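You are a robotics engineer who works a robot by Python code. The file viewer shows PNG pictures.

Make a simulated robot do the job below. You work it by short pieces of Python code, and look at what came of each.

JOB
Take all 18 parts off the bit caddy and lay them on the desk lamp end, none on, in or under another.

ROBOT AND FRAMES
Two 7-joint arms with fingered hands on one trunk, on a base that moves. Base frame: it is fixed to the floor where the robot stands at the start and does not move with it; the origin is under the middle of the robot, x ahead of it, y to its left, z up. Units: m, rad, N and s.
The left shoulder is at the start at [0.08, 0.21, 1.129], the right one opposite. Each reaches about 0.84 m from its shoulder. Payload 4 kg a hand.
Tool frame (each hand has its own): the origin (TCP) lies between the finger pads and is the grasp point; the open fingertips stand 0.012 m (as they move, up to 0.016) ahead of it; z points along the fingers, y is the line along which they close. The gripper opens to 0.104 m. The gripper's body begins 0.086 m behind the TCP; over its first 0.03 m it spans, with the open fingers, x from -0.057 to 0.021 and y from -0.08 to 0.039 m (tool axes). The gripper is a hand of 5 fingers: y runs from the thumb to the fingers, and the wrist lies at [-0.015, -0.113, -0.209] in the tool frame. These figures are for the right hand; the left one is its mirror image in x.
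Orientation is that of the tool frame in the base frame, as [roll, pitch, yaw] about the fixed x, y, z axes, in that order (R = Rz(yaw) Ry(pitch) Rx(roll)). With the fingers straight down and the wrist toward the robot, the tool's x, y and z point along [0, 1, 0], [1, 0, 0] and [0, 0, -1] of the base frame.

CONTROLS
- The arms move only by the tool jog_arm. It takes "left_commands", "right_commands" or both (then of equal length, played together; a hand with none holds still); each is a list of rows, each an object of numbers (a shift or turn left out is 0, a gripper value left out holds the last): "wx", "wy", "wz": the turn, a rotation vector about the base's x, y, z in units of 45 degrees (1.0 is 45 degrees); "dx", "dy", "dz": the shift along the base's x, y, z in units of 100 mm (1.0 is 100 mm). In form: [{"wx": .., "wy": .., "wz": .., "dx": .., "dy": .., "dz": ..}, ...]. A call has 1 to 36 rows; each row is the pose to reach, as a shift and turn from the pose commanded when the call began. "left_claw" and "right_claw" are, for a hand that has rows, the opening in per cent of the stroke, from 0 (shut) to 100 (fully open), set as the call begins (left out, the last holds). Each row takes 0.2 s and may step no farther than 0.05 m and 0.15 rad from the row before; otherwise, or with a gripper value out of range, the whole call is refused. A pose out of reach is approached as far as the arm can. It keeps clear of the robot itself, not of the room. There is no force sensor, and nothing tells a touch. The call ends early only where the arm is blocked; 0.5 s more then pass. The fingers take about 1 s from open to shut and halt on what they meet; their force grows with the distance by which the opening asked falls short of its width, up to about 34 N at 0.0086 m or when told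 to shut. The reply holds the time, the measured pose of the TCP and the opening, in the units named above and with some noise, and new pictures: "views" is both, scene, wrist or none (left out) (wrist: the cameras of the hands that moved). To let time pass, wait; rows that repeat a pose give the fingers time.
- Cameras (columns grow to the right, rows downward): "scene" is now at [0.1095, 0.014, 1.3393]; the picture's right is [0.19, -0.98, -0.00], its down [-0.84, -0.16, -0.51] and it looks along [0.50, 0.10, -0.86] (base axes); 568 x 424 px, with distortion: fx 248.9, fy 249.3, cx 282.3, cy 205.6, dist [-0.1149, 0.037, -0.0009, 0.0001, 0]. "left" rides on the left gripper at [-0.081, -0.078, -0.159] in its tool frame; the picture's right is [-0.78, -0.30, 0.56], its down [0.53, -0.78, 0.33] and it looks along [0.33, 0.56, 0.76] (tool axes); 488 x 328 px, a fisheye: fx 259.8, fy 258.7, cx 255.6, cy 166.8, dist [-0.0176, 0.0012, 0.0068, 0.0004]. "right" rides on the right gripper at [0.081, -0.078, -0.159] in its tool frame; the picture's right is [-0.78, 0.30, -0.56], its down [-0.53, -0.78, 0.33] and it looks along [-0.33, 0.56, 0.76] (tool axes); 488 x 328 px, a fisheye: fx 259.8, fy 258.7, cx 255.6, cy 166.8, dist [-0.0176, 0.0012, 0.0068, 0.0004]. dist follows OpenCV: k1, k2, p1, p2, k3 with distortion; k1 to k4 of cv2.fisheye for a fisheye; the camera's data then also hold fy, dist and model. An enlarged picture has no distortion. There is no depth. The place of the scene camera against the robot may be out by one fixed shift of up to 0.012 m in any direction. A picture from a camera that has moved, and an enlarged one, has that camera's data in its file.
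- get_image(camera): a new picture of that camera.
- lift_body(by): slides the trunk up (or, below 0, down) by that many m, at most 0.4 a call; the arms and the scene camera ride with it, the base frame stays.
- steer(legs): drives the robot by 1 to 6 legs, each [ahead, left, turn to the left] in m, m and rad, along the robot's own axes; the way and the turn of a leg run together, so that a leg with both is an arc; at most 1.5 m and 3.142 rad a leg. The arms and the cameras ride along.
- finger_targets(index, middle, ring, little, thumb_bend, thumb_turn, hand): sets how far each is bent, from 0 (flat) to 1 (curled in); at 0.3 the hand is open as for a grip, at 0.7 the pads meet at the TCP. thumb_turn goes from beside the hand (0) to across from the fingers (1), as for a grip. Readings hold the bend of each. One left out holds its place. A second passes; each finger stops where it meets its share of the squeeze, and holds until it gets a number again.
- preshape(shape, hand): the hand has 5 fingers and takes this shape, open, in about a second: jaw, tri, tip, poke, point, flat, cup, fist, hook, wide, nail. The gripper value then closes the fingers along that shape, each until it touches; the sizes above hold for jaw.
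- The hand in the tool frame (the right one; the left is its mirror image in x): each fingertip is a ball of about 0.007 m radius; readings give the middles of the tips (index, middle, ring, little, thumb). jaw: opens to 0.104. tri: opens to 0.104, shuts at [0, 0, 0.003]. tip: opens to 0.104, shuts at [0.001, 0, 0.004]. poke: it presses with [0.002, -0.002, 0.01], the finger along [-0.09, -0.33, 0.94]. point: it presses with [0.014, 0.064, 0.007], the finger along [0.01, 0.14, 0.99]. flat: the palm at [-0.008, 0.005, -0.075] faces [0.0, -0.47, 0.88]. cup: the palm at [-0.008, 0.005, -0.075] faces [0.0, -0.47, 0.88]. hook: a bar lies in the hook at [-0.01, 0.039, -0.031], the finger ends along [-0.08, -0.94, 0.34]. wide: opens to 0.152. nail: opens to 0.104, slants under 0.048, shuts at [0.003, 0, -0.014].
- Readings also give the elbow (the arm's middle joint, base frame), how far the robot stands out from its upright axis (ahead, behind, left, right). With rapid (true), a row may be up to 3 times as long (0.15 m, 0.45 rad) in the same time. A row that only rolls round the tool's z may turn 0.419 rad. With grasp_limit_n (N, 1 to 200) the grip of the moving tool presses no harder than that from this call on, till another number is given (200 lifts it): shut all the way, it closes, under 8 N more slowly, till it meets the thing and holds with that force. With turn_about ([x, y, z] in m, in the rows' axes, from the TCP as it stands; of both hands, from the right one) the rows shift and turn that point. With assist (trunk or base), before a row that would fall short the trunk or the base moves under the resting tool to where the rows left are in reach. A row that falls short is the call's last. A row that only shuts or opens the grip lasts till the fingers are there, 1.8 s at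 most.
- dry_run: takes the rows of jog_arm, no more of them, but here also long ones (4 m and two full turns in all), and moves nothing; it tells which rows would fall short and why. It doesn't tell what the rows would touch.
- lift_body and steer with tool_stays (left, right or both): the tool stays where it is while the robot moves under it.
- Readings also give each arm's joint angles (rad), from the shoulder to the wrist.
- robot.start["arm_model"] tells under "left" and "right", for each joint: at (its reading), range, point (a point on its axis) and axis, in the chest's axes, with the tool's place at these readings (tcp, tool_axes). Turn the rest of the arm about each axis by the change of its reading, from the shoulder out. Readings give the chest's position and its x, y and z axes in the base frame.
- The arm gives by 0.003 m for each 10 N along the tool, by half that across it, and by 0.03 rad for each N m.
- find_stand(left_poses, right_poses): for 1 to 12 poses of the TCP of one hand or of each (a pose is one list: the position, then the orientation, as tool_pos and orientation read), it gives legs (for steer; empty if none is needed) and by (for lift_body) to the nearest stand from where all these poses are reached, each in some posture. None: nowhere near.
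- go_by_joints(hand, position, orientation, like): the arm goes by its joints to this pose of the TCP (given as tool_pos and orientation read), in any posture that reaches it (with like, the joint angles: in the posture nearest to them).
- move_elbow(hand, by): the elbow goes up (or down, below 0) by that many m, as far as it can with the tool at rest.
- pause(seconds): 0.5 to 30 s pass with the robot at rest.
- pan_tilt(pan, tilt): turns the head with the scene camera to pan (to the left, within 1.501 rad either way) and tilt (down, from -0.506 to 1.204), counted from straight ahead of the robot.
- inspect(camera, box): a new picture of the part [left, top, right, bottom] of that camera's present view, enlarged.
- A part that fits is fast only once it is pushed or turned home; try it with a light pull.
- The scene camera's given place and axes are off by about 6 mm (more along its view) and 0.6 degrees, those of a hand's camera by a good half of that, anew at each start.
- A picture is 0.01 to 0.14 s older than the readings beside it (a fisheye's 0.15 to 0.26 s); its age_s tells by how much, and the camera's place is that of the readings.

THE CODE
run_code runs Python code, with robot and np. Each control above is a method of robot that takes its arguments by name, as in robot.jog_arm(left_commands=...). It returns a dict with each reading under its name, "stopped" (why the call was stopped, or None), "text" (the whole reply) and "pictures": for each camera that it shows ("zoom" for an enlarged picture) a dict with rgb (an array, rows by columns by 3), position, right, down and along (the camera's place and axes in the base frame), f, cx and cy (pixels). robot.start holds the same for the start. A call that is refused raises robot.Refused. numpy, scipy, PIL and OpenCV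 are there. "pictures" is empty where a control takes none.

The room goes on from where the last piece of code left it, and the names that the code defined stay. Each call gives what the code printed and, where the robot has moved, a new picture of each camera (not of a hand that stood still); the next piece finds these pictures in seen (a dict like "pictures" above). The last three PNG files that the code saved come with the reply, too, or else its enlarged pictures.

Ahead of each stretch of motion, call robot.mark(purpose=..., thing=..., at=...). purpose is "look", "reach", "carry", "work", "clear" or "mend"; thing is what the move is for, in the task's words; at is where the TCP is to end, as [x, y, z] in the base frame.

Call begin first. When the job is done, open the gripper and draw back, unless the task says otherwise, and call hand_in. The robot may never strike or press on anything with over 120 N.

Request:
begin()

```text
The code runs in /workdir/runs/start0.
clock: 0.0
left_tool_pos: [0.5118, 0.174, 0.961]
left_orientation: [-3.14, 0.001, 1.572]
left_width: 0.1036
left_shape: jaw
left_bend: [0.3, 0.3, 0.3, 0.3, 0.3, 0.97]
left_fingertips: [[-0.0062, 0.058, 0.0032], [0.0114, 0.0583, 0.004], [0.0276, 0.0604, -0.0001], [0.0439, 0.0572, -0.0188], [-0.0001, -0.0593, 0.002]]
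left_joint angles: [-0.052, 0.761, -0.014, 1.89, -0.033, -2.005, 0.042]
left_elbow: [0.2732, 0.2016, 0.8942]
right_tool_pos: [0.5422, -0.2635, 1.0286]
right_orientation: [-3.141, -0.001, 1.571]
right_width: 0.1037
right_shape: jaw
right_bend: [0.3, 0.3, 0.3, 0.3, 0.3, 0.97]
right_fingertips: [[0.0063, 0.0578, 0.0026], [-0.0108, 0.0585, 0.0038], [-0.0281, 0.0591, -0.0001], [-0.0435, 0.0568, -0.0184], [0.0006, -0.0595, 0.0015]]
right_joint angles: [0.445, 1.068, -0.319, 1.686, 0.44, -2.016, 0.145]
right_elbow: [0.3084, -0.3262, 0.969]
trunk travel left (down, up): [-0.504, 0.336]
robot x, y, heading: [-0.0048, -0.0012, -0.002]
stands out: [0.618, 0.27, 0.277, 0.387]
chest position: [0.0023, -0.0005, 1.1289]
chest axes: [[1.0, 0.0, -0.0029], [0.0, 1.0, 0.0004], [0.0029, -0.0004, 1.0]]
head pan, tilt: [0.19, 1.03]
at 0 s; pictures: scene, right, left
```

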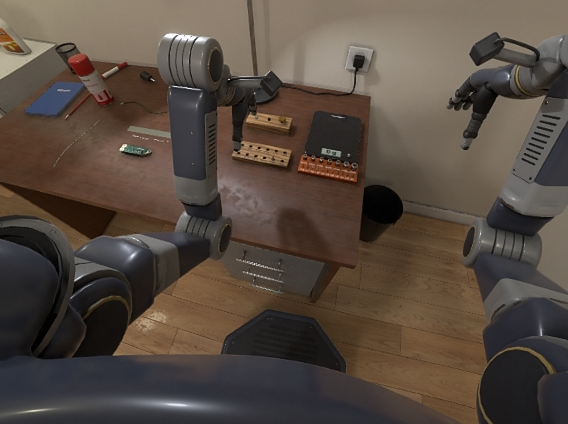

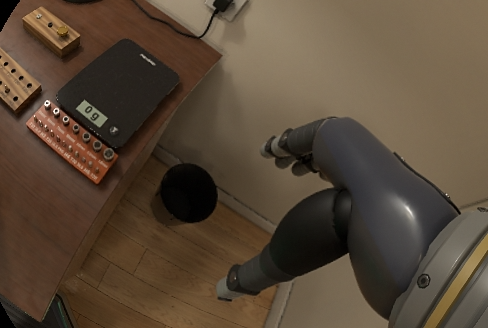

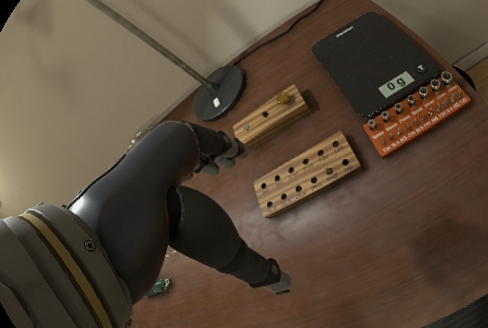

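```python
print(robot.start.keys())
print(robot.start['text'] if 'text' in robot.start else '')
r=robot.inspect(camera='scene',box=[220,90,380,200])
r2=robot.inspect(camera='left',box=[350,55,488,170])
r3=robot.inspect(camera='right',box=[10,85,140,195])
for k,v in r['pictures']['zoom'].items():
    print(k, v if k!='rgb' else v.shape)
```

```text
dict_keys(['stopped', 'text', 'clock', 'left_tool_pos', 'left_orientation', 'left_width', 'left_shape', 'left_bend', 'left_fingertips', 'left_joint angles', 'left_elbow', 'right_tool_pos', 'right_orientation', 'right_width', 'right_shape', 'right_bend', 'right_fingertips', 'right_joint angles', 'right_elbow', 'trunk travel left (down, up)', 'robot x, y, heading', 'stands out', 'chest position', 'chest axes', 'head pan, tilt', 'pictures', 'arm_model'])
clock: 0.0
left_tool_pos: [0.5118, 0.174, 0.961]
left_orientation: [-3.14, 0.001, 1.572]
left_width: 0.1036
left_shape: jaw
left_bend: [0.3, 0.3, 0.3, 0.3, 0.3, 0.97]
left_fingertips: [[-0.0062, 0.058, 0.0032], [0.0114, 0.0583, 0.004], [0.0276, 0.0604, -0.0001], [0.0439, 0.0572, -0.0188], [-0.0001, -0.0593, 0.002]]
left_joint angles: [-0.052, 0.761, -0.014, 1.89, -0.033, -2.005, 0.042]
left_elbow: [0.2732, 0.2016, 0.8942]
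right_tool_pos: [0.5422, -0.2635, 1.0286]
right_orientation: [-3.141, -0.001, 1.571]
right_width: 0.1037
right_shape: jaw
right_bend: [0.3, 0.3, 0.3, 0.3, 0.3, 0.97]
right_fingertips: [[0.0063, 0.0578, 0.0026], [-0.0108, 0.0585, 0.0038], [-0.0281, 0.0591, -0.0001], [-0.0435, 0.0568, -0.0184], [0.0006, -0.0595, 0.0015]]
right_joint angles: [0.445, 1.068, -0.319, 1.686, 0.44, -2.016, 0.145]
right_elbow: [0.3084, -0.3262, 0.969]
trunk travel left (down, up): [-0.504, 0.336]
robot x, y, heading: [-0.0048, -0.0012, -0.002]
stands out: [0.618, 0.27, 0.277, 0.387]
chest position: [0.0023, -0.0005, 1.1289]
chest axes: [[1.0, 0.0, -0.0029], [0.0, 1.0, 0.0004], [0.0029, -0.0004, 1.0]]
head pan, tilt: [0.19, 1.03]
position [0.1095 0.014  1.3393]
right [ 0.1888 -0.982  -0.001 ]
down [-0.8434 -0.1616 -0.5124]
along [ 0.5031  0.0975 -0.8587]
f 852.3
cx 219.8
cy 425.7
age_s 0.052
rgb (421, 568, 3)
at 0 s; pictures: 002_zoom.png, 003_zoom.png, 004_zoom.png
```

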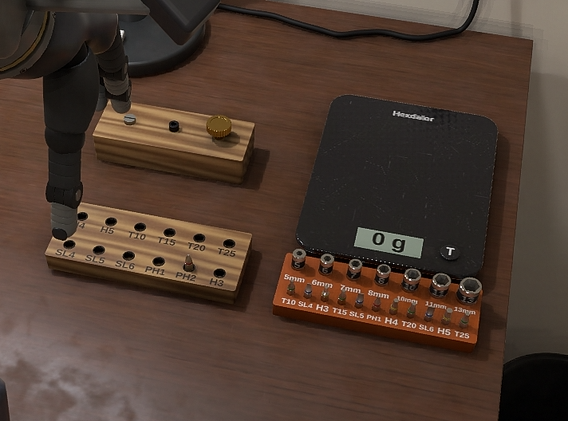

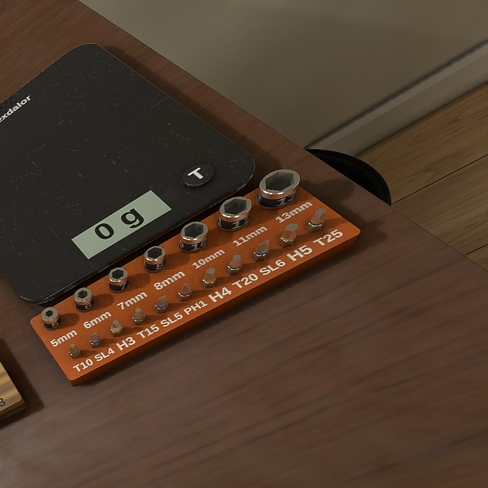

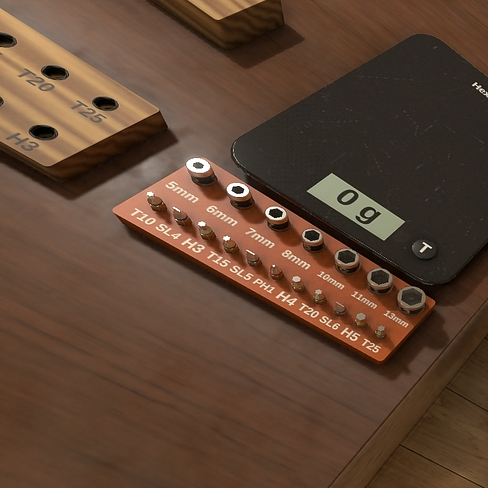

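```python
r=robot.inspect(camera='scene',box=[0,0,284,212])
r2=robot.inspect(camera='scene',box=[180,0,464,212])
r3=robot.inspect(camera='scene',box=[150,130,400,320])
print(robot.start['arm_model'])
```

```text
{'left': {'at': [-0.05288, 0.76061, -0.01361, 1.89072, -0.03316, -2.00469, 0.04224], 'range': [[-1.8675, 1.8675], [-1.15192, 2.16421], [-2.56563, 2.56563], [0.03491, 2.56563], [-2.86234, 2.86234], [-2.00713, 2.00713], [-3.00197, 3.00197]], 'point': [[0.0765, 0.2105, 0.0702], [0.0767, 0.2105, 0.0002], [0.1389, 0.2072, -0.0648], [0.2695, 0.2005, -0.2303], [0.2966, 0.1979, -0.1361], [0.3919, 0.1903, 0.0441], [0.4343, 0.1903, -0.0116]], 'axis': [[-0.0029, 0.0004, 1.0], [-0.0528, -0.9986, 0.0003], [-0.6905, 0.0367, 0.7224], [-0.0626, -0.998, -0.0091], [-0.467, 0.0374, -0.8835], [-0.0334, -0.9991, -0.0246], [-0.6055, 0.0006, 0.7958]], 'slides': [False, False, False, False, False, False, False], 'tcp': [0.5063, 0.1751, -0.1646], 'tool_axes': [[-0.0001, 1.0, -0.0009], [1.0, 0.0001, 0.0046], [0.0046, -0.0009, -1.0]]}, 'right': {'at': [0.44488, 1.06832, -0.31905, 1.68634, 0.4393, -2.01551, 0.14434], 'range': [[-1.8675, 1.8675], [-1.15192, 2.16421], [-2.56563, 2.56563], [0.03491, 2.56563], [-2.86234, 2.86234], [-2.00713, 2.00713], [-3.00197, 3.00197]], 'point': [[0.0765, -0.2095, 0.0704], [0.0767, -0.2095, 0.0004], [0.1481, -0.2435, -0.0427], [0.3036, -0.3245, -0.16], [0.3298, -0.3047, -0.0676], [0.4217, -0.2783, 0.1126], [0.4641, -0.2783, 0.0569]], 'axis': [[0.0029, -0.0004, -1.0], [-0.4303, -0.9027, -0.0009], [0.7925, -0.3773, -0.4791], [-0.273, -0.922, 0.2745], [0.4503, 0.1296, 0.8834], [0.1144, -0.9896, 0.0869], [0.6056, 0.0001, -0.7958]], 'slides': [False, False, False, False, False, False, False], 'tcp': [0.5361, -0.2632, -0.0961], 'tool_axes': [[0.0001, 1.0, 0.0002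], [1.0, -0.0001, 0.0047], [0.0047, 0.0002, -1.0]]}}
at 0 s; pictures: 005_zoom.png, 006_zoom.png, 007_zoom.png
```

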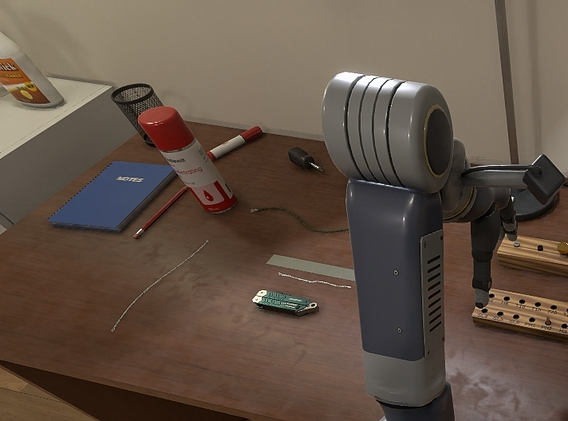

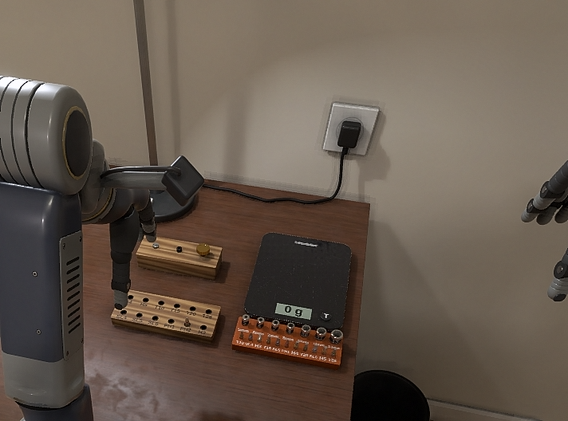

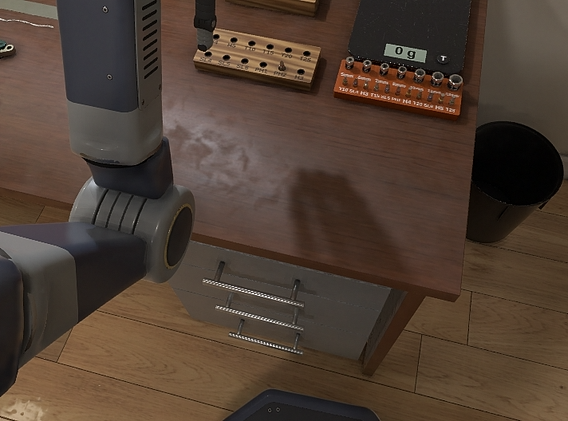

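```python
import cv2, pickle
from PIL import Image, ImageDraw
from scipy.spatial.transform import Rotation as Rot
np.set_printoptions(precision=4,suppress=True,linewidth=160)
for c in ['scene','left','right']:
    p=robot.start['pictures'][c]
    print(c,{k:v for k,v in p.items() if k!='rgb'})
def ray(p,u,v):
    if 'dist' in p and p.get('dist') is not None and len(p['dist'])>0:
        K=np.array([[p['f'],0,p['cx']],[0,p.get('fy',p['f']),p['cy']],[0,0,1.]])
        pt=np.array([[[u,v]]],float)
        if len(p['dist'])==4: x,y=cv2.fisheye.undistortPoints(pt,K,np.array(p['dist'],float))[0,0]
        else: x,y=cv2.undistortPointsIter(pt,K,np.array(p['dist'],float),None,None,(3,100,1e-9))[0,0]
    else:
        x=(u-p['cx'])/p['f']; y=(v-p['cy'])/p['f']
    d=x*np.array(p['right'])+y*np.array(p['down'])+np.array(p['along'])
    return np.array(p['position'],float), d/np.linalg.norm(d)
def onz(p,u,v,z):
    o,d=ray(p,u,v); return o+d*(z-o[2])/d[2]
def proj(p,X):
    X=np.atleast_2d(X)-np.array(p['position'])
    c=np.stack([X@np.array(p['right']),X@np.array(p['down']),X@np.array(p['along'])],1)
    if 'dist' in p and p.get('dist') is not None and len(p['dist'])>0:
        K=np.array([[p['f'],0,p['cx']],[0,p.get('fy',p['f']),p['cy']],[0,0,1.]])
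        if len(p['dist'])==4: return cv2.fisheye.projectPoints(c[None],np.zeros(3),np.zeros(3),K,np.array(p['dist'],float))[0][0]
        return cv2.projectPoints(c,np.zeros(3),np.zeros(3),K,np.array(p['dist'],float))[0][:,0]
    return np.stack([p['f']*c[:,0]/c[:,2]+p['cx'],p['f']*c[:,1]/c[:,2]+p['cy']],1)
def tri(rays):
    A=np.zeros((3,3));b=np.zeros(3)
    for o,d in rays:
        M=np.eye(3)-np.outer(d,d);A+=M;b+=M@o
    X=np.linalg.solve(A,b)
    return X,[round(float(np.linalg.norm(np.cross(X-o,d))),4) for o,d in rays]
def save(p,name,s=2,marks=None):
    im=Image.fromarray(np.asarray(p['rgb']).astype(np.uint8)); im=im.resize((int(im.width*s),int(im.height*s)),Image.LANCZOS)
    if marks is not None:
        d=ImageDraw.Draw(im)
        for (u,v) in marks:
            u=(u+.5)*s-.5;v=(v+.5)*s-.5
            d.line([u-5,v,u+5,v],fill=(0,255,0));d.line([u,v-5,u,v+5],fill=(0,255,0))
    im.save(name)
zs=robot.inspect(camera='scene',box=[290,135,370,195])['pictures']['zoom']
zl=robot.inspect(camera='left',box=[358,62,478,165])['pictures']['zoom']
zr=robot.inspect(camera='right',box=[20,92,125,190])['pictures']['zoom']
for z in (zs,zl,zr): print({k:(v if k!='rgb' else v.shape) for k,v in z.items()})
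save(zs,'a_s.png');save(zl,'a_l.png');save(zr,'a_r.png')
```

```text
scene {'position': array([0.1095, 0.014 , 1.3393]), 'right': array([ 0.1888, -0.982 , -0.001 ]), 'down': array([-0.8434, -0.1616, -0.5124]), 'along': array([ 0.5031,  0.0975, -0.8587]), 'f': 248.9, 'cx': 282.3, 'cy': 205.6, 'fy': 249.3, 'dist': array([-0.1149,  0.037 , -0.0009,  0.0001,  0.    ]), 'model': 'radial', 'age_s': 0.052}
left {'position': array([0.4338, 0.0924, 1.1196]), 'right': array([-0.2961, -0.776 , -0.557 ]), 'down': array([-0.7778,  0.5343, -0.331 ]), 'along': array([ 0.5545,  0.3352, -0.7617]), 'f': 259.8, 'cx': 255.6, 'cy': 166.8, 'fy': 258.7, 'dist': array([-0.0176,  0.0012,  0.0068,  0.0004]), 'model': 'fisheye', 'age_s': 0.188}
right {'position': array([ 0.4635, -0.1837,  1.1893]), 'right': array([ 0.2957, -0.7775,  0.5549]), 'down': array([-0.7769, -0.5338, -0.3338]), 'along': array([ 0.5558, -0.3324, -0.762 ]), 'f': 259.8, 'cx': 255.6, 'cy': 166.8, 'fy': 258.7, 'dist': array([-0.0176,  0.0012,  0.0068,  0.0004]), 'model': 'fisheye', 'age_s': 0.221}
{'position': array([0.1095, 0.014 , 1.3393]), 'right': array([ 0.1888, -0.982 , -0.001 ]), 'down': array([-0.8434, -0.1616, -0.5124]), 'along': array([ 0.5031,  0.0975, -0.8587]), 'f': 1706.3, 'cx': -50.1, 'cy': 493.5, 'age_s': 0.052, 'rgb': (421, 568, 3)}
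{'position': array([0.4338, 0.0924, 1.1196]), 'right': array([-0.2961, -0.776 , -0.557 ]), 'down': array([-0.7778,  0.5343, -0.331 ]), 'along': array([ 0.5545,  0.3352, -0.7617]), 'f': 565.2, 'cx': -236.0, 'cy': 417.2, 'age_s': 0.188, 'rgb': (488, 488, 3)}
{'position': array([ 0.4635, -0.1837,  1.1893]), 'right': array([ 0.2957, -0.7775,  0.5549]), 'down': array([-0.7769, -0.5338, -0.3338]), 'along': array([ 0.5558, -0.3324, -0.762 ]), 'f': 603.0, 'cx': 822.1, 'cy': 335.9, 'age_s': 0.221, 'rgb': (488, 488, 3)}
at 0 s; pictures: a_s.png, a_l.png, a_r.png
```

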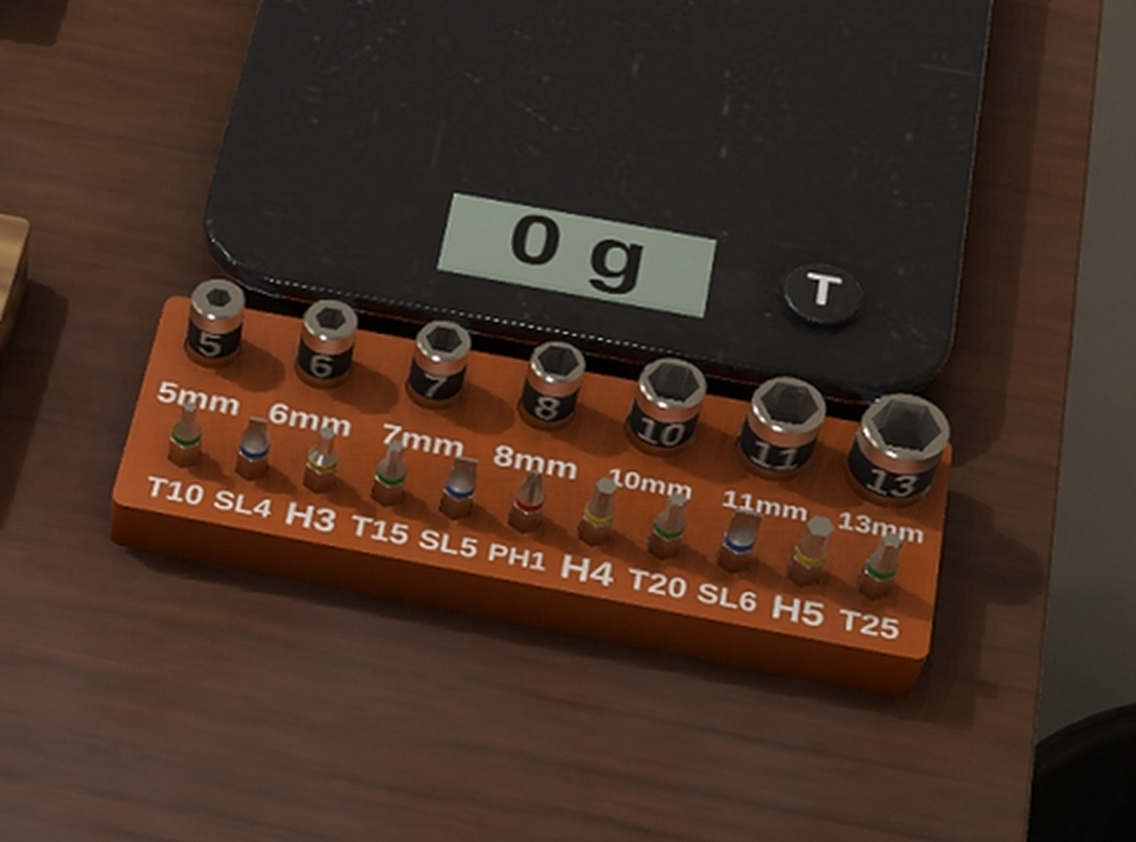

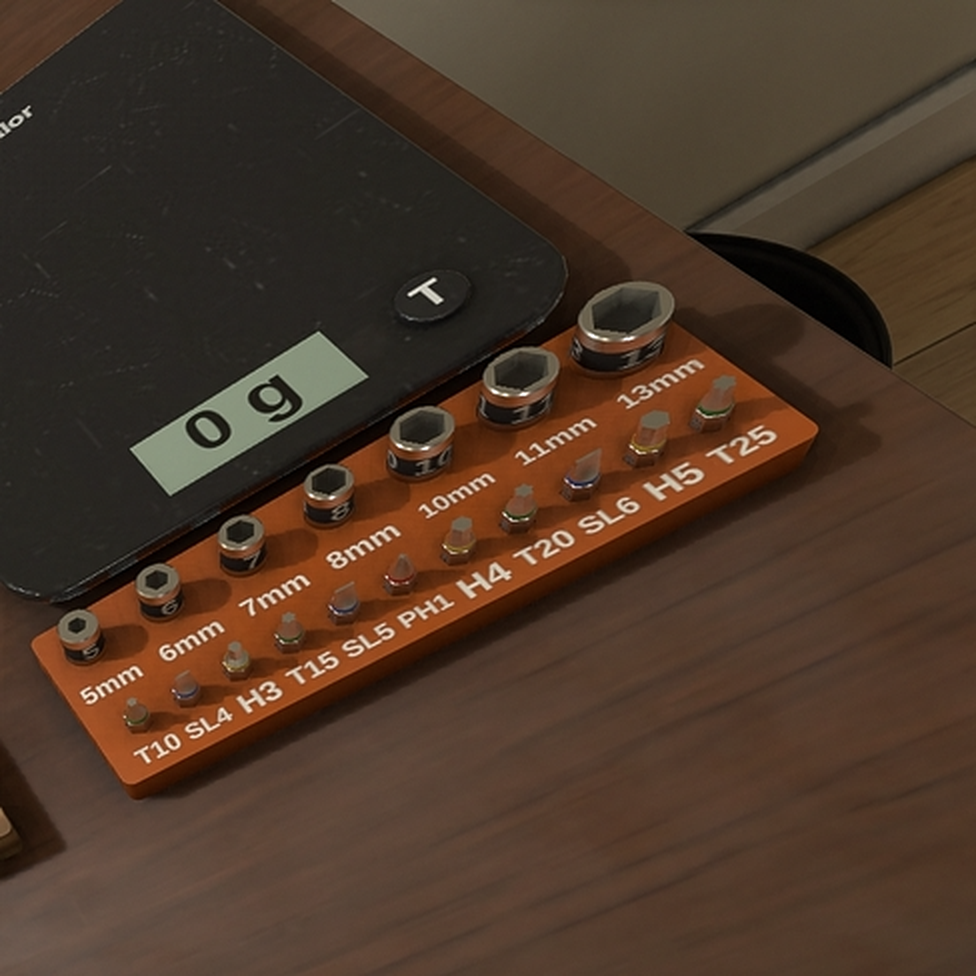

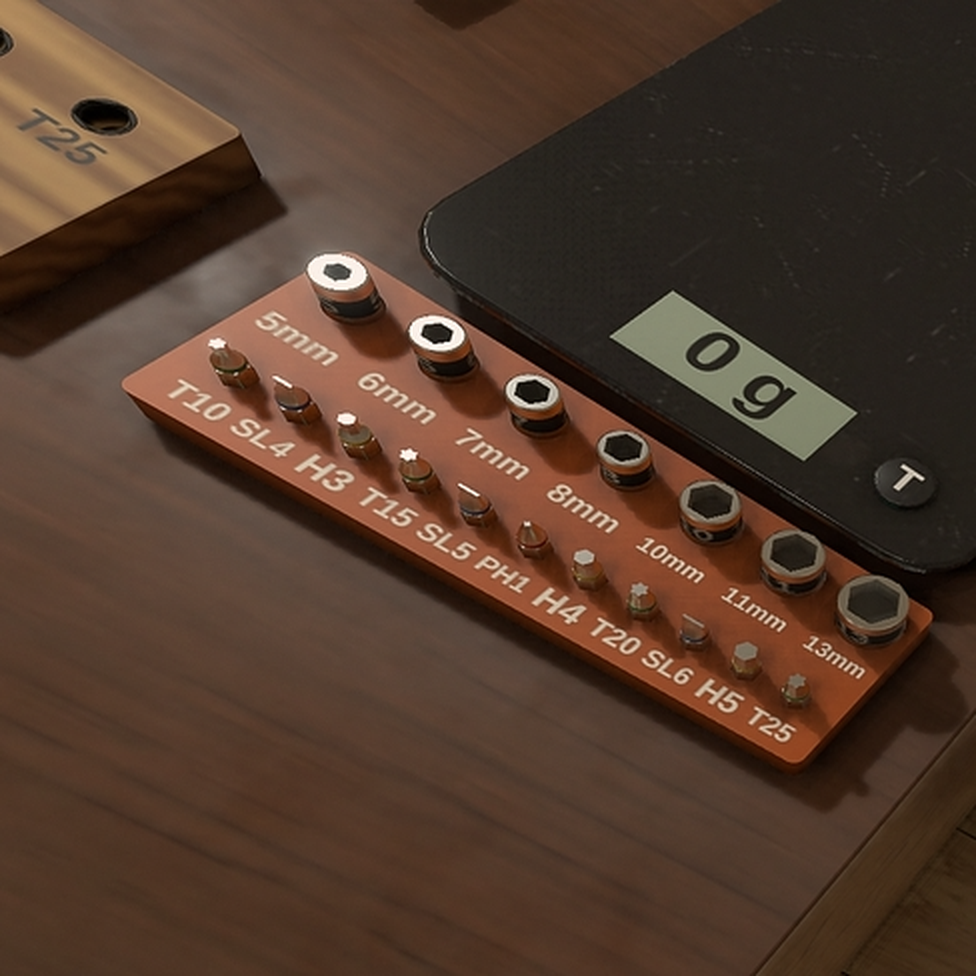

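```python
def h(uv,s=2): return ((uv[0]+.5)/s-.5,(uv[1]+.5)/s-.5)
names=['5','6','7','8','10','11','13','T10','SL4','H3','T15','SL5','PH1','H4','T20','SL6','H5','T25']
S=[(217,297),(331,318),(443,340),(557,361),(673,381),(789,402),(904,424),(190,405),(258,420),(327,432),(396,445),(465,459),(535,472),(607,484),(678,498),(748,513),(820,525),(892,538)]
L=[(78,626),(157,579),(240,531),(328,480),(421,426),(521,370),(627,310),(134,702),(184,675),(236,647),(289,618),(345,587),(402,557),(462,524),(524,491),(588,456),(654,420),(724,383)]
Rr=[(337,272),(436,333),(532,391),(623,446),(710,499),(793,551),(872,601),(217,344),(283,382),(346,419),(408,455),(468,490),(527,524),(584,556),(639,589),(693,621),(745,651),(796,681)]
P0={}
for n,a,b,c in zip(names,S,L,Rr):
    X,e=tri([ray(zs,*h(a)),ray(zl,*h(b)),ray(zr,*h(c))]); X2,e2=tri([ray(zl,*h(b)),ray(zr,*h(c))])
    P0[n]=X2
    print(n,X,e,X2,e2)
print('caddy top corners')
for a,b,c in [((111,503),(130,786),(120,384)),((928,660),(821,432),(800,767)),((166,296),(30,643),None),((953,441),None,(936,613))]:
    rs=[ray(z,*h(q)) for z,q in ((zs,a),(zl,b),(zr,c)) if q]
    print(tri(rs), tri(rs[1:]) if len(rs)==3 else '')
print('bottom', tri([ray(zs,*h((110,543))),ray(zl,*h((135,800))),ray(zr,*h((154,421)))]),tri([ray(zl,*h((135,800))),ray(zr,*h((154,421)))]))
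print('scale lcd', tri([ray(zl,*h((130,449))),ray(zr,*h((669,291)))]),tri([ray(zl,*h((368,377))),ray(zr,*h((807,461)))]), 'T',tri([ray(zl,*h((428,292))),ray(zr,*h((908,477)))]))
```

```text
5 [0.6272 0.0431 0.7759] [0.0015, 0.0024, 0.001] [0.6269 0.0427 0.7783] [0.0015, 0.0015]
6 [0.6263 0.0179 0.7756] [0.0015, 0.0026, 0.0012] [0.626  0.0177 0.7779] [0.0017, 0.0017]
7 [ 0.6257 -0.007   0.7743] [0.0015, 0.0025, 0.0011] [ 0.6254 -0.0073  0.7766] [0.0017, 0.0017]
8 [ 0.6249 -0.0321  0.7736] [0.0015, 0.0024, 0.001] [ 0.6246 -0.0324  0.7758] [0.0016, 0.0016]
10 [ 0.6241 -0.0574  0.7732] [0.0013, 0.0023, 0.0011] [ 0.6238 -0.0576  0.7751] [0.0016, 0.0016]
11 [ 0.6228 -0.0827  0.7727] [0.0011, 0.002, 0.0012] [ 0.6226 -0.083   0.7741] [0.0015, 0.0015]
13 [ 0.6215 -0.108   0.7722] [0.0014, 0.002, 0.0014] [ 0.6213 -0.1085  0.7734] [0.0015, 0.0015]
T10 [0.5948 0.0445 0.7763] [0.001, 0.0025, 0.0015] [0.5947 0.0442 0.7781] [0.0019, 0.0019]
SL4 [0.5944 0.0296 0.7753] [0.0011, 0.0026, 0.0015] [0.5943 0.0293 0.7773] [0.0019, 0.0019]
H3 [0.5938 0.0146 0.7752] [0.0009, 0.0024, 0.0016] [0.5936 0.0144 0.7768] [0.0019, 0.0019]
T15 [ 0.5933 -0.0003  0.7746] [0.0008, 0.0024, 0.0017] [ 0.5932 -0.0005  0.776 ] [0.002, 0.002]
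SL5 [ 0.5928 -0.0154  0.7742] [0.001, 0.0026, 0.0017] [ 0.5926 -0.0157  0.7758] [0.0021, 0.0021]
PH1 [ 0.5923 -0.0304  0.7734] [0.0008, 0.0023, 0.0017] [ 0.5922 -0.0307  0.7746] [0.002, 0.002]
H4 [ 0.5918 -0.0457  0.7735] [0.0007, 0.0022, 0.0017] [ 0.5917 -0.0459  0.7745] [0.0019, 0.0019]
T20 [ 0.5911 -0.0609  0.773 ] [0.0006, 0.0022, 0.0018] [ 0.591  -0.0611  0.7737] [0.002, 0.002]
SL6 [ 0.5905 -0.0761  0.7722] [0.0009, 0.0023, 0.002] [ 0.5904 -0.0764  0.7731] [0.0021, 0.0021]
H5 [ 0.5899 -0.0912  0.7721] [0.0009, 0.0022, 0.0021] [ 0.5899 -0.0916  0.7727] [0.0021, 0.0021]
T25 [ 0.5892 -0.1065  0.7719] [0.001, 0.002, 0.0022] [ 0.5891 -0.107   0.7721] [0.002, 0.002]
caddy top corners
(array([0.5794, 0.0581, 0.7593]), [0.0013, 0.0028, 0.0016]) (array([0.5792, 0.0575, 0.7619]), [0.0021, 0.0021])
(array([ 0.5725, -0.1193,  0.7538]), [0.0013, 0.0021, 0.0027]) (array([ 0.5724, -0.1201,  0.7532]), [0.0023, 0.0023])
(array([0.6485, 0.0549, 0.7496]), [0.0014, 0.0014]) 
(array([ 0.6351, -0.1219,  0.7525]), [0.0004, 0.0004]) 
bottom (array([0.5808, 0.0574, 0.7423]), [0.0007, 0.0035, 0.0031]) (array([0.5806, 0.0569, 0.7435]), [0.0032, 0.0032])
scale lcd (array([ 0.6801, -0.005 ,  0.7662]), [0.0012, 0.0012]) (array([ 0.6559, -0.065 ,  0.7615]), [0.0012, 0.0012]) T (array([ 0.6678, -0.0905,  0.7646]), [0.0009, 0.0009])
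at 0 s; pictures: none, as the robot has not moved
```

```python
sc=robot.start['pictures']['scene']
for n,uv in dict(FR=(356,266),BR=(371,97),FL=(0,181),lamp=(262,93),BL=(75,53),blk=(288,168),blkL=(232,158)).items(): print(n,onz(sc,*uv,0.742))
def ortho(p,z,x0,x1,y0,y1,res):
    xs=np.arange(x1,x0,-res); ys=np.arange(y1,y0,-res)
    G=np.stack(np.meshgrid(xs,ys,indexing='ij'),-1).reshape(-1,2)
    uv=proj(p,np.c_[G,np.full(len(G),z)]).reshape(len(xs),len(ys),2).astype(np.float32)
    return cv2.remap(np.asarray(p['rgb']).astype(np.uint8),uv[...,0],uv[...,1],cv2.INTER_CUBIC)
def grid(im,x0,x1,y0,y1,res,step):
    im=Image.fromarray(im);d=ImageDraw.Draw(im)
    for x in np.arange(np.ceil(x0/step)*step,x1,step):
        v=(x1-x)/res; d.line([0,v,12,v],fill=(0,255,0)); d.text((14,v-5),'%.2f'%x,fill=(0,255,0))
        for y in np.arange(np.ceil(y0/step)*step,y1,step):
            u=(y1-y)/res; d.ellipse([u-1,v-1,u+1,v+1],fill=(0,255,0))
    for y in np.arange(np.ceil(y0/step)*step,y1,step):
        u=(y1-y)/res; d.text((u-10,2),'%.2f'%y,fill=(0,255,0))
    return im
a=(0.2,1.1,-0.3,1.4,0.0015)
grid(ortho(sc,0.742,*a),*a,0.1).save('map.png')
a=(0.3,1.05,-0.2,0.6,0.001)
grid(ortho(robot.start['pictures']['left'],0.742,*a),*a,0.1).save('map2.png')
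```

```text
FR [ 0.3229 -0.1303  0.742 ]
BR [ 1.0154 -0.1684  0.742 ]
FL [0.3759 1.0095 0.742 ]
lamp [0.9518 0.2581 0.742 ]
BL [1.1459 1.2882 0.742 ]
blk [0.5949 0.09   0.742 ]
blkL [0.6023 0.2724 0.742 ]
at 0 s; pictures: map.png, map2.png
```

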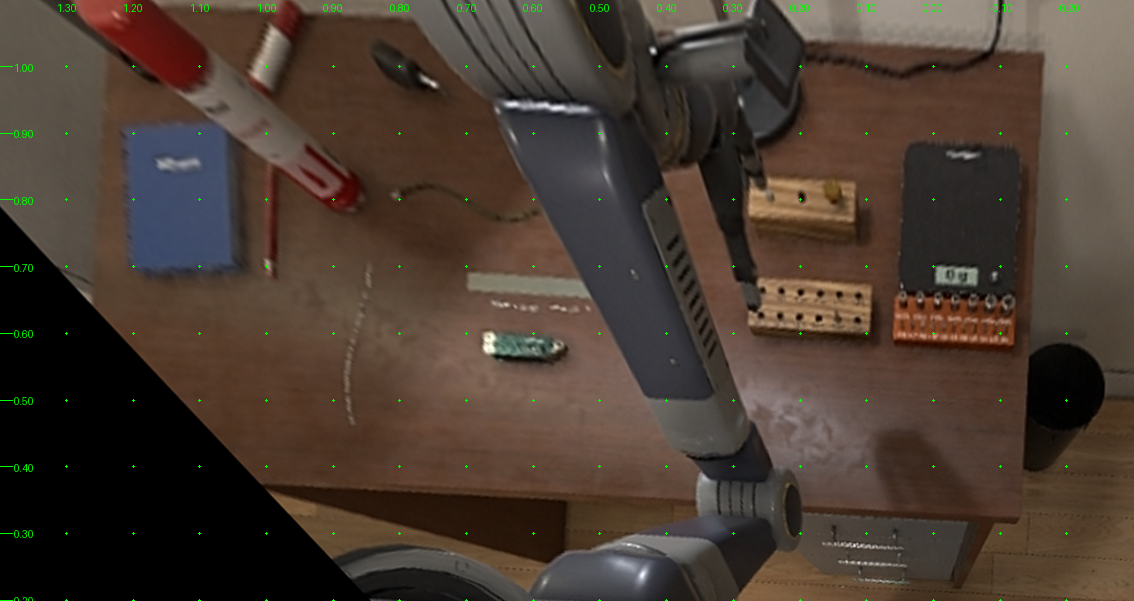

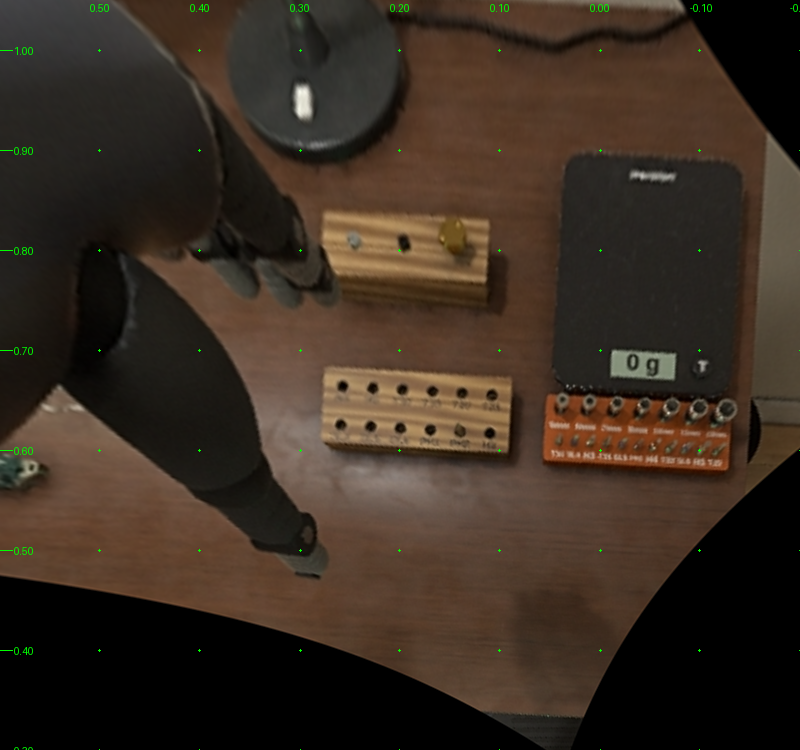

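```python
robot.mark(purpose='reach',thing='5 mm socket on the bit caddy',at=[0.627,0.043,0.77])
r=robot.preshape(shape='tip',hand='left')
print(r['text'])
def rows_to(dp,rv=(0,0,0),n=1):
    return [dict(dx=dp[0]*10*k/n,dy=dp[1]*10*k/n,dz=dp[2]*10*k/n,wx=rv[0]/(np.pi/4)*k/n,wy=rv[1]/(np.pi/4)*k/n,wz=rv[2]/(np.pi/4)*k/n) for k in range(1,n+1)]
p=np.array(r['left_tool_pos'])
def R1(q,rv=(0,0,0)): return rows_to(np.array(q)-p,rv)[0]
for rows in ([R1((0.627,0.043,0.83)),R1((0.627,0.043,0.77)),R1((0.62,-0.108,0.77)),R1((0.62,-0.108,0.82)),R1((0.5,0.0,0.755))],
             [R1((0.595,0.043,0.80)),R1((0.45,0.18,0.757),(0.7,0,0)),R1((0.45,0.0,0.757),(0.7,0,0)),R1((0.52,0.0,0.757),(0.7,0,0))],
             [R1((0.595,0.043,0.80)),R1((0.45,0.18,0.757),(-0.7,0,0)),R1((0.45,0.0,0.757),(-0.7,0,0)),R1((0.52,0.0,0.757),(-0.7,0,0))]):
    print(robot.dry_run(left_commands=rows)['text'])
```

```text
clock: 0.9
left_tool_pos: [0.5117, 0.1737, 0.961]
left_orientation: [-3.14, 0.001, 1.572]
left_width: 0.1032
left_shape: tip
left_bend: [0.31, 0.9, 0.92, 0.92, 0.3, 0.97]
left_fingertips: [[-0.0012, 0.0578, 0.003], [0.0084, -0.0027, -0.0417], [0.0251, -0.0079, -0.0502], [0.0368, -0.0074, -0.0557], [-0.0001, -0.0593, 0.002]]
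left_joint angles: [-0.054, 0.761, -0.014, 1.89, -0.035, -2.005, 0.044]
left_elbow: [0.2732, 0.2016, 0.8942]
right_tool_pos: [0.5421, -0.2632, 1.0289]
right_orientation: [-3.141, -0.001, 1.571]
right_width: 0.1037
right_shape: jaw
right_bend: [0.3, 0.3, 0.3, 0.3, 0.3, 0.97]
right_fingertips: [[0.0063, 0.0578, 0.0026], [-0.0108, 0.0585, 0.0038], [-0.0281, 0.0591, -0.0001], [-0.0435, 0.0568, -0.0184], [0.0006, -0.0595, 0.0015]]
right_joint angles: [0.443, 1.07, -0.319, 1.686, 0.44, -2.018, 0.145]
right_elbow: [0.3078, -0.3242, 0.9689]
trunk travel left (down, up): [-0.504, 0.336]
robot x, y, heading: [-0.0048, -0.0012, -0.002]
stands out: [0.618, 0.27, 0.277, 0.387]
chest position: [0.0022, -0.0005, 1.1289]
chest axes: [[1.0, 0.0, -0.0028], [0.0, 1.0, 0.0004], [0.0028, -0.0004, 1.0]]
head pan, tilt: [0.19, 1.03]
every row is in reach
left fingertips at the last pose, as now bent (base frame): [[0.557, 0.0, 0.753], [0.496, 0.01, 0.798], [0.491, 0.026, 0.806], [0.491, 0.038, 0.812], [0.44, 0.001, 0.754]]
every row is in reach
left fingertips at the last pose, as now bent (base frame): [[0.577, 0.002, 0.755], [0.516, -0.019, 0.796], [0.511, -0.012, 0.813], [0.511, -0.007, 0.825], [0.46, 0.002, 0.757]]
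every row is in reach
left fingertips at the last pose, as now bent (base frame): [[0.577, -0.002, 0.757], [0.516, 0.035, 0.785], [0.511, 0.052, 0.78], [0.511, 0.065, 0.777], [0.46, 0.0, 0.757]]
at 1 s; pictures: scene
```

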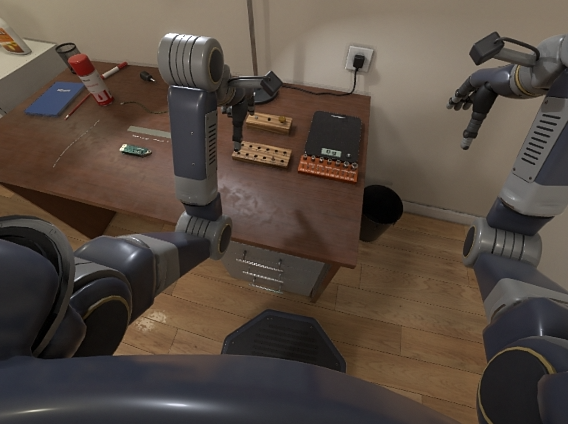

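```python
def Rof(r,hand='left'): return Rot.from_euler('xyz',r[hand+'_orientation']).as_matrix()
def tips(r,hand='left'): return np.array(r[hand+'_tool_pos'])+np.array(r[hand+'_fingertips'])@Rof(r,hand).T
r0=r
g=robot.get_image(camera='left'); pl=g['pictures']['left']
uv=proj(pl,tips(r0)); print(uv)
save(pl,'b0.png',2,uv)
for i,nm in ((0,'b1.png'),(4,'b2.png')):
    u,v=uv[i]; zz=robot.inspect(camera='left',box=[int(u-35),int(v-35),int(u+35),int(v+35)])['pictures']['zoom']
    save(zz,nm,1.5,proj(zz,tips(r0)[i])); print(zz['f'],zz['rgb'].shape,proj(zz,tips(r0)[i]))
    globals()['zt%d'%i]=zz
```

```text
[[241.0768 156.2652]
 [212.7692 211.1618]
 [187.3138 227.1167]
 [169.5739 232.2346]
 [286.3675 288.3556]]
1763.9 (488, 488, 3) [[247.6294 248.0497]]
1329.0 (488, 488, 3) [[231.097  220.3181]]
at 1 s; pictures: b0.png, b1.png, b2.png
```

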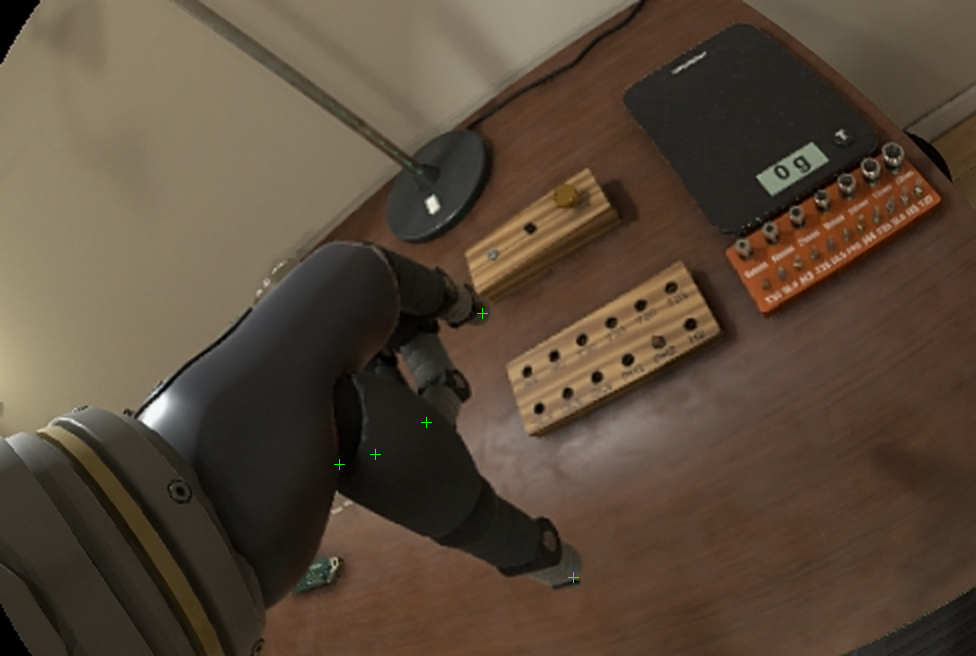

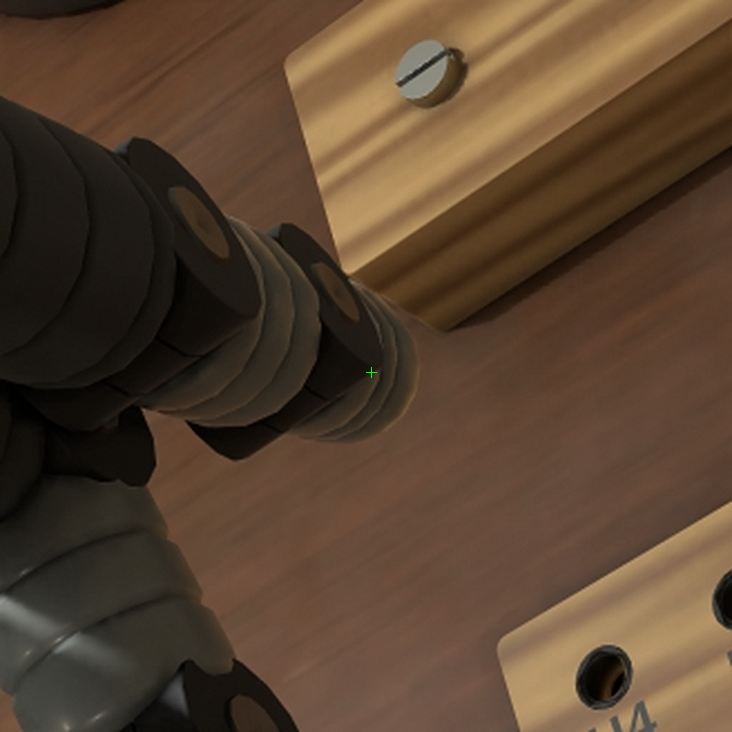

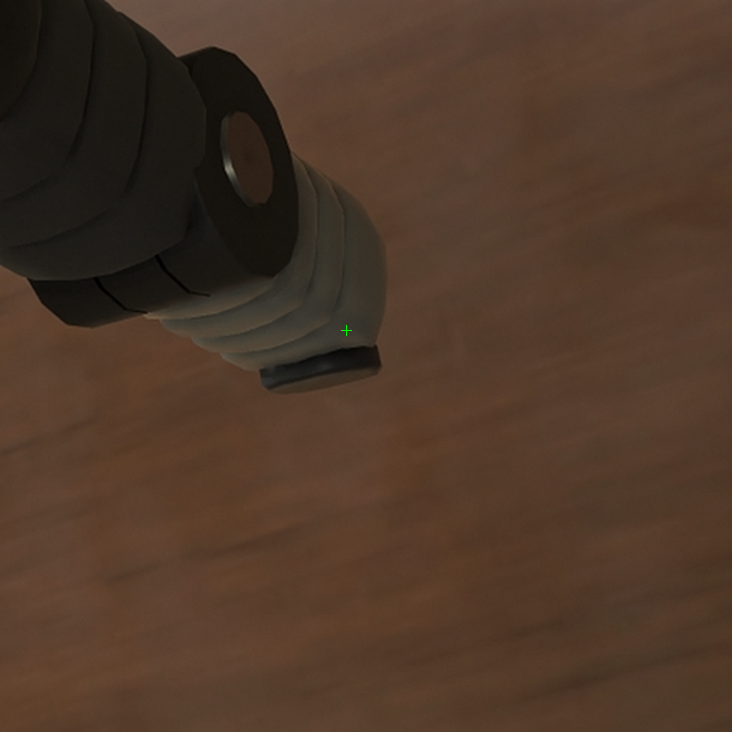

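```python
from scipy.interpolate import PchipInterpolator, CubicSpline
from scipy.spatial.transform import Slerp
RD=Rot.from_matrix(np.array([[0,1,0],[1,0,0],[0,0,-1.]]).T)
YAW=-0.037
def ori(lean=0.,yaw=YAW): return Rot.from_euler('z',yaw)*Rot.from_euler('x',lean)*RD
cmd={'p':np.array([0.5117,0.1738,0.961]),'R':Rot.from_euler('xyz',[-3.1405,0.001,1.572])}
LOG=[]
def play(poses,claw=None,**kw):
    rows=[]
    for p,R in poses:
        d=(np.array(p)-cmd['p'])*10; w=(R*cmd['R'].inv()).as_rotvec()/(np.pi/4)
        rows.append(dict(dx=float(d[0]),dy=float(d[1]),dz=float(d[2]),wx=float(w[0]),wy=float(w[1]),wz=float(w[2])))
    if claw is not None: kw['left_claw']=float(claw)
    r=robot.jog_arm(left_commands=rows,**kw)
    cmd['p']=np.array(poses[-1][0],float);cmd['R']=poses[-1][1]
    LOG.append(r)
    e=(Rot.from_matrix(Rof(r))*cmd['R'].inv()).as_rotvec()
    print('t',r['clock'],'pos',np.array(r['left_tool_pos']),'err mm',(np.array(r['left_tool_pos'])-cmd['p'])*1000,'rot',e,'w',r['left_width'],'STOP '+str(r['stopped']) if r['stopped'] else '')
    return r
def line(p1,R1=None,vmax=0.035,wmax=0.11,nmin=2):
    p0,R0=cmd['p'],cmd['R']; R1=R0 if R1 is None else R1
    p1=np.array(p1,float); w=(R1*R0.inv()).as_rotvec()
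    n=max(nmin,int(np.ceil(1.5*max(np.linalg.norm(p1-p0)/vmax,np.linalg.norm(w)/wmax))))
    out=[]
    for k in range(1,n+1):
        t=k/n;s=3*t*t-2*t**3
        out.append((p0+(p1-p0)*s,Rot.from_rotvec(w*s)*R0))
    return out
robot.mark(purpose='reach',thing='5 mm socket on the bit caddy',at=[0.627,0.043,0.77])
r=play(line((0.627,0.043,0.808),ori(),vmax=0.04),claw=20)
r1=r
print(r['left_fingertips'],r['left_bend'],r['left_joint angles'],r['chest position'],r['right_tool_pos'])
```

```text
t 4.0 pos [0.6258 0.0417 0.8088] err mm [-1.2 -1.3  0.8] rot [0.002  0.0005 0.0052] w 0.0223 
[[-0.0006, 0.0178, 0.0039], [0.0095, -0.0041, -0.0471], [0.0241, -0.0074, -0.0549], [0.0375, -0.0086, -0.0622], [-0.0002, -0.0191, 0.003]] [0.62, 0.93, 0.95, 0.96, 0.61, 1.0] [-0.271, 0.728, -0.11, 1.22, -0.136, -1.33, 0.332] [0.0024, -0.0008, 1.1289] [0.5421, -0.2635, 1.0288]
at 4 s; pictures: scene, left
```

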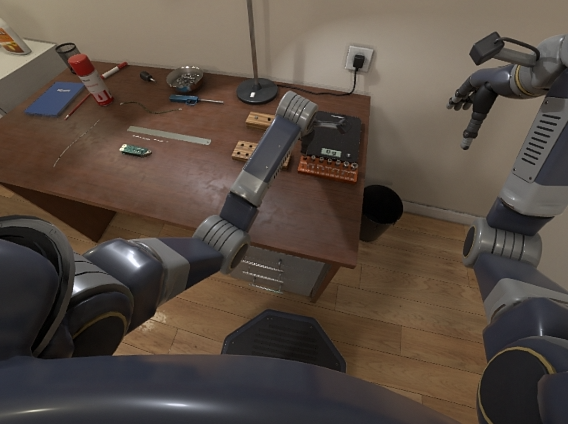

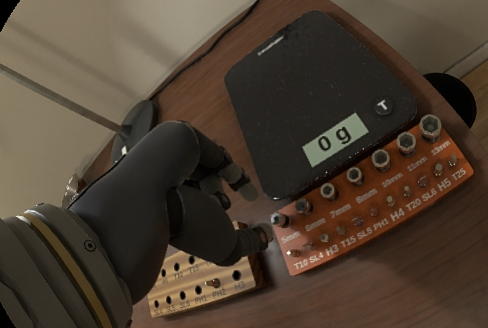

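```python
def zoom(cam,X,half):
    g=robot.get_image(camera=cam); p=g['pictures'][cam]
    u,v=proj(p,X)[0]; H,W=p['rgb'].shape[:2]
    u=min(max(u,half),W-half);v=min(max(v,half),H-half)
    z=robot.inspect(camera=cam,box=[int(u-half),int(v-half),int(u+half),int(v+half)])
    q=z['pictures']['zoom']; return q
T=tips(r1)
zl1=zoom('left',[0.615,0.025,0.79],55); zr1=zoom('right',[0.62,0.03,0.80],40); zs1=zoom('scene',[0.62,0.02,0.80],35)
PP=np.array(list(P0.values()))
for z,n in ((zl1,'c1.png'),(zr1,'c2.png'),(zs1,'c3.png')): save(z,n,2,proj(z,np.r_[T[[0,4]],PP]))
```

```text
at 4 s; pictures: c1.png, c2.png, c3.png
```

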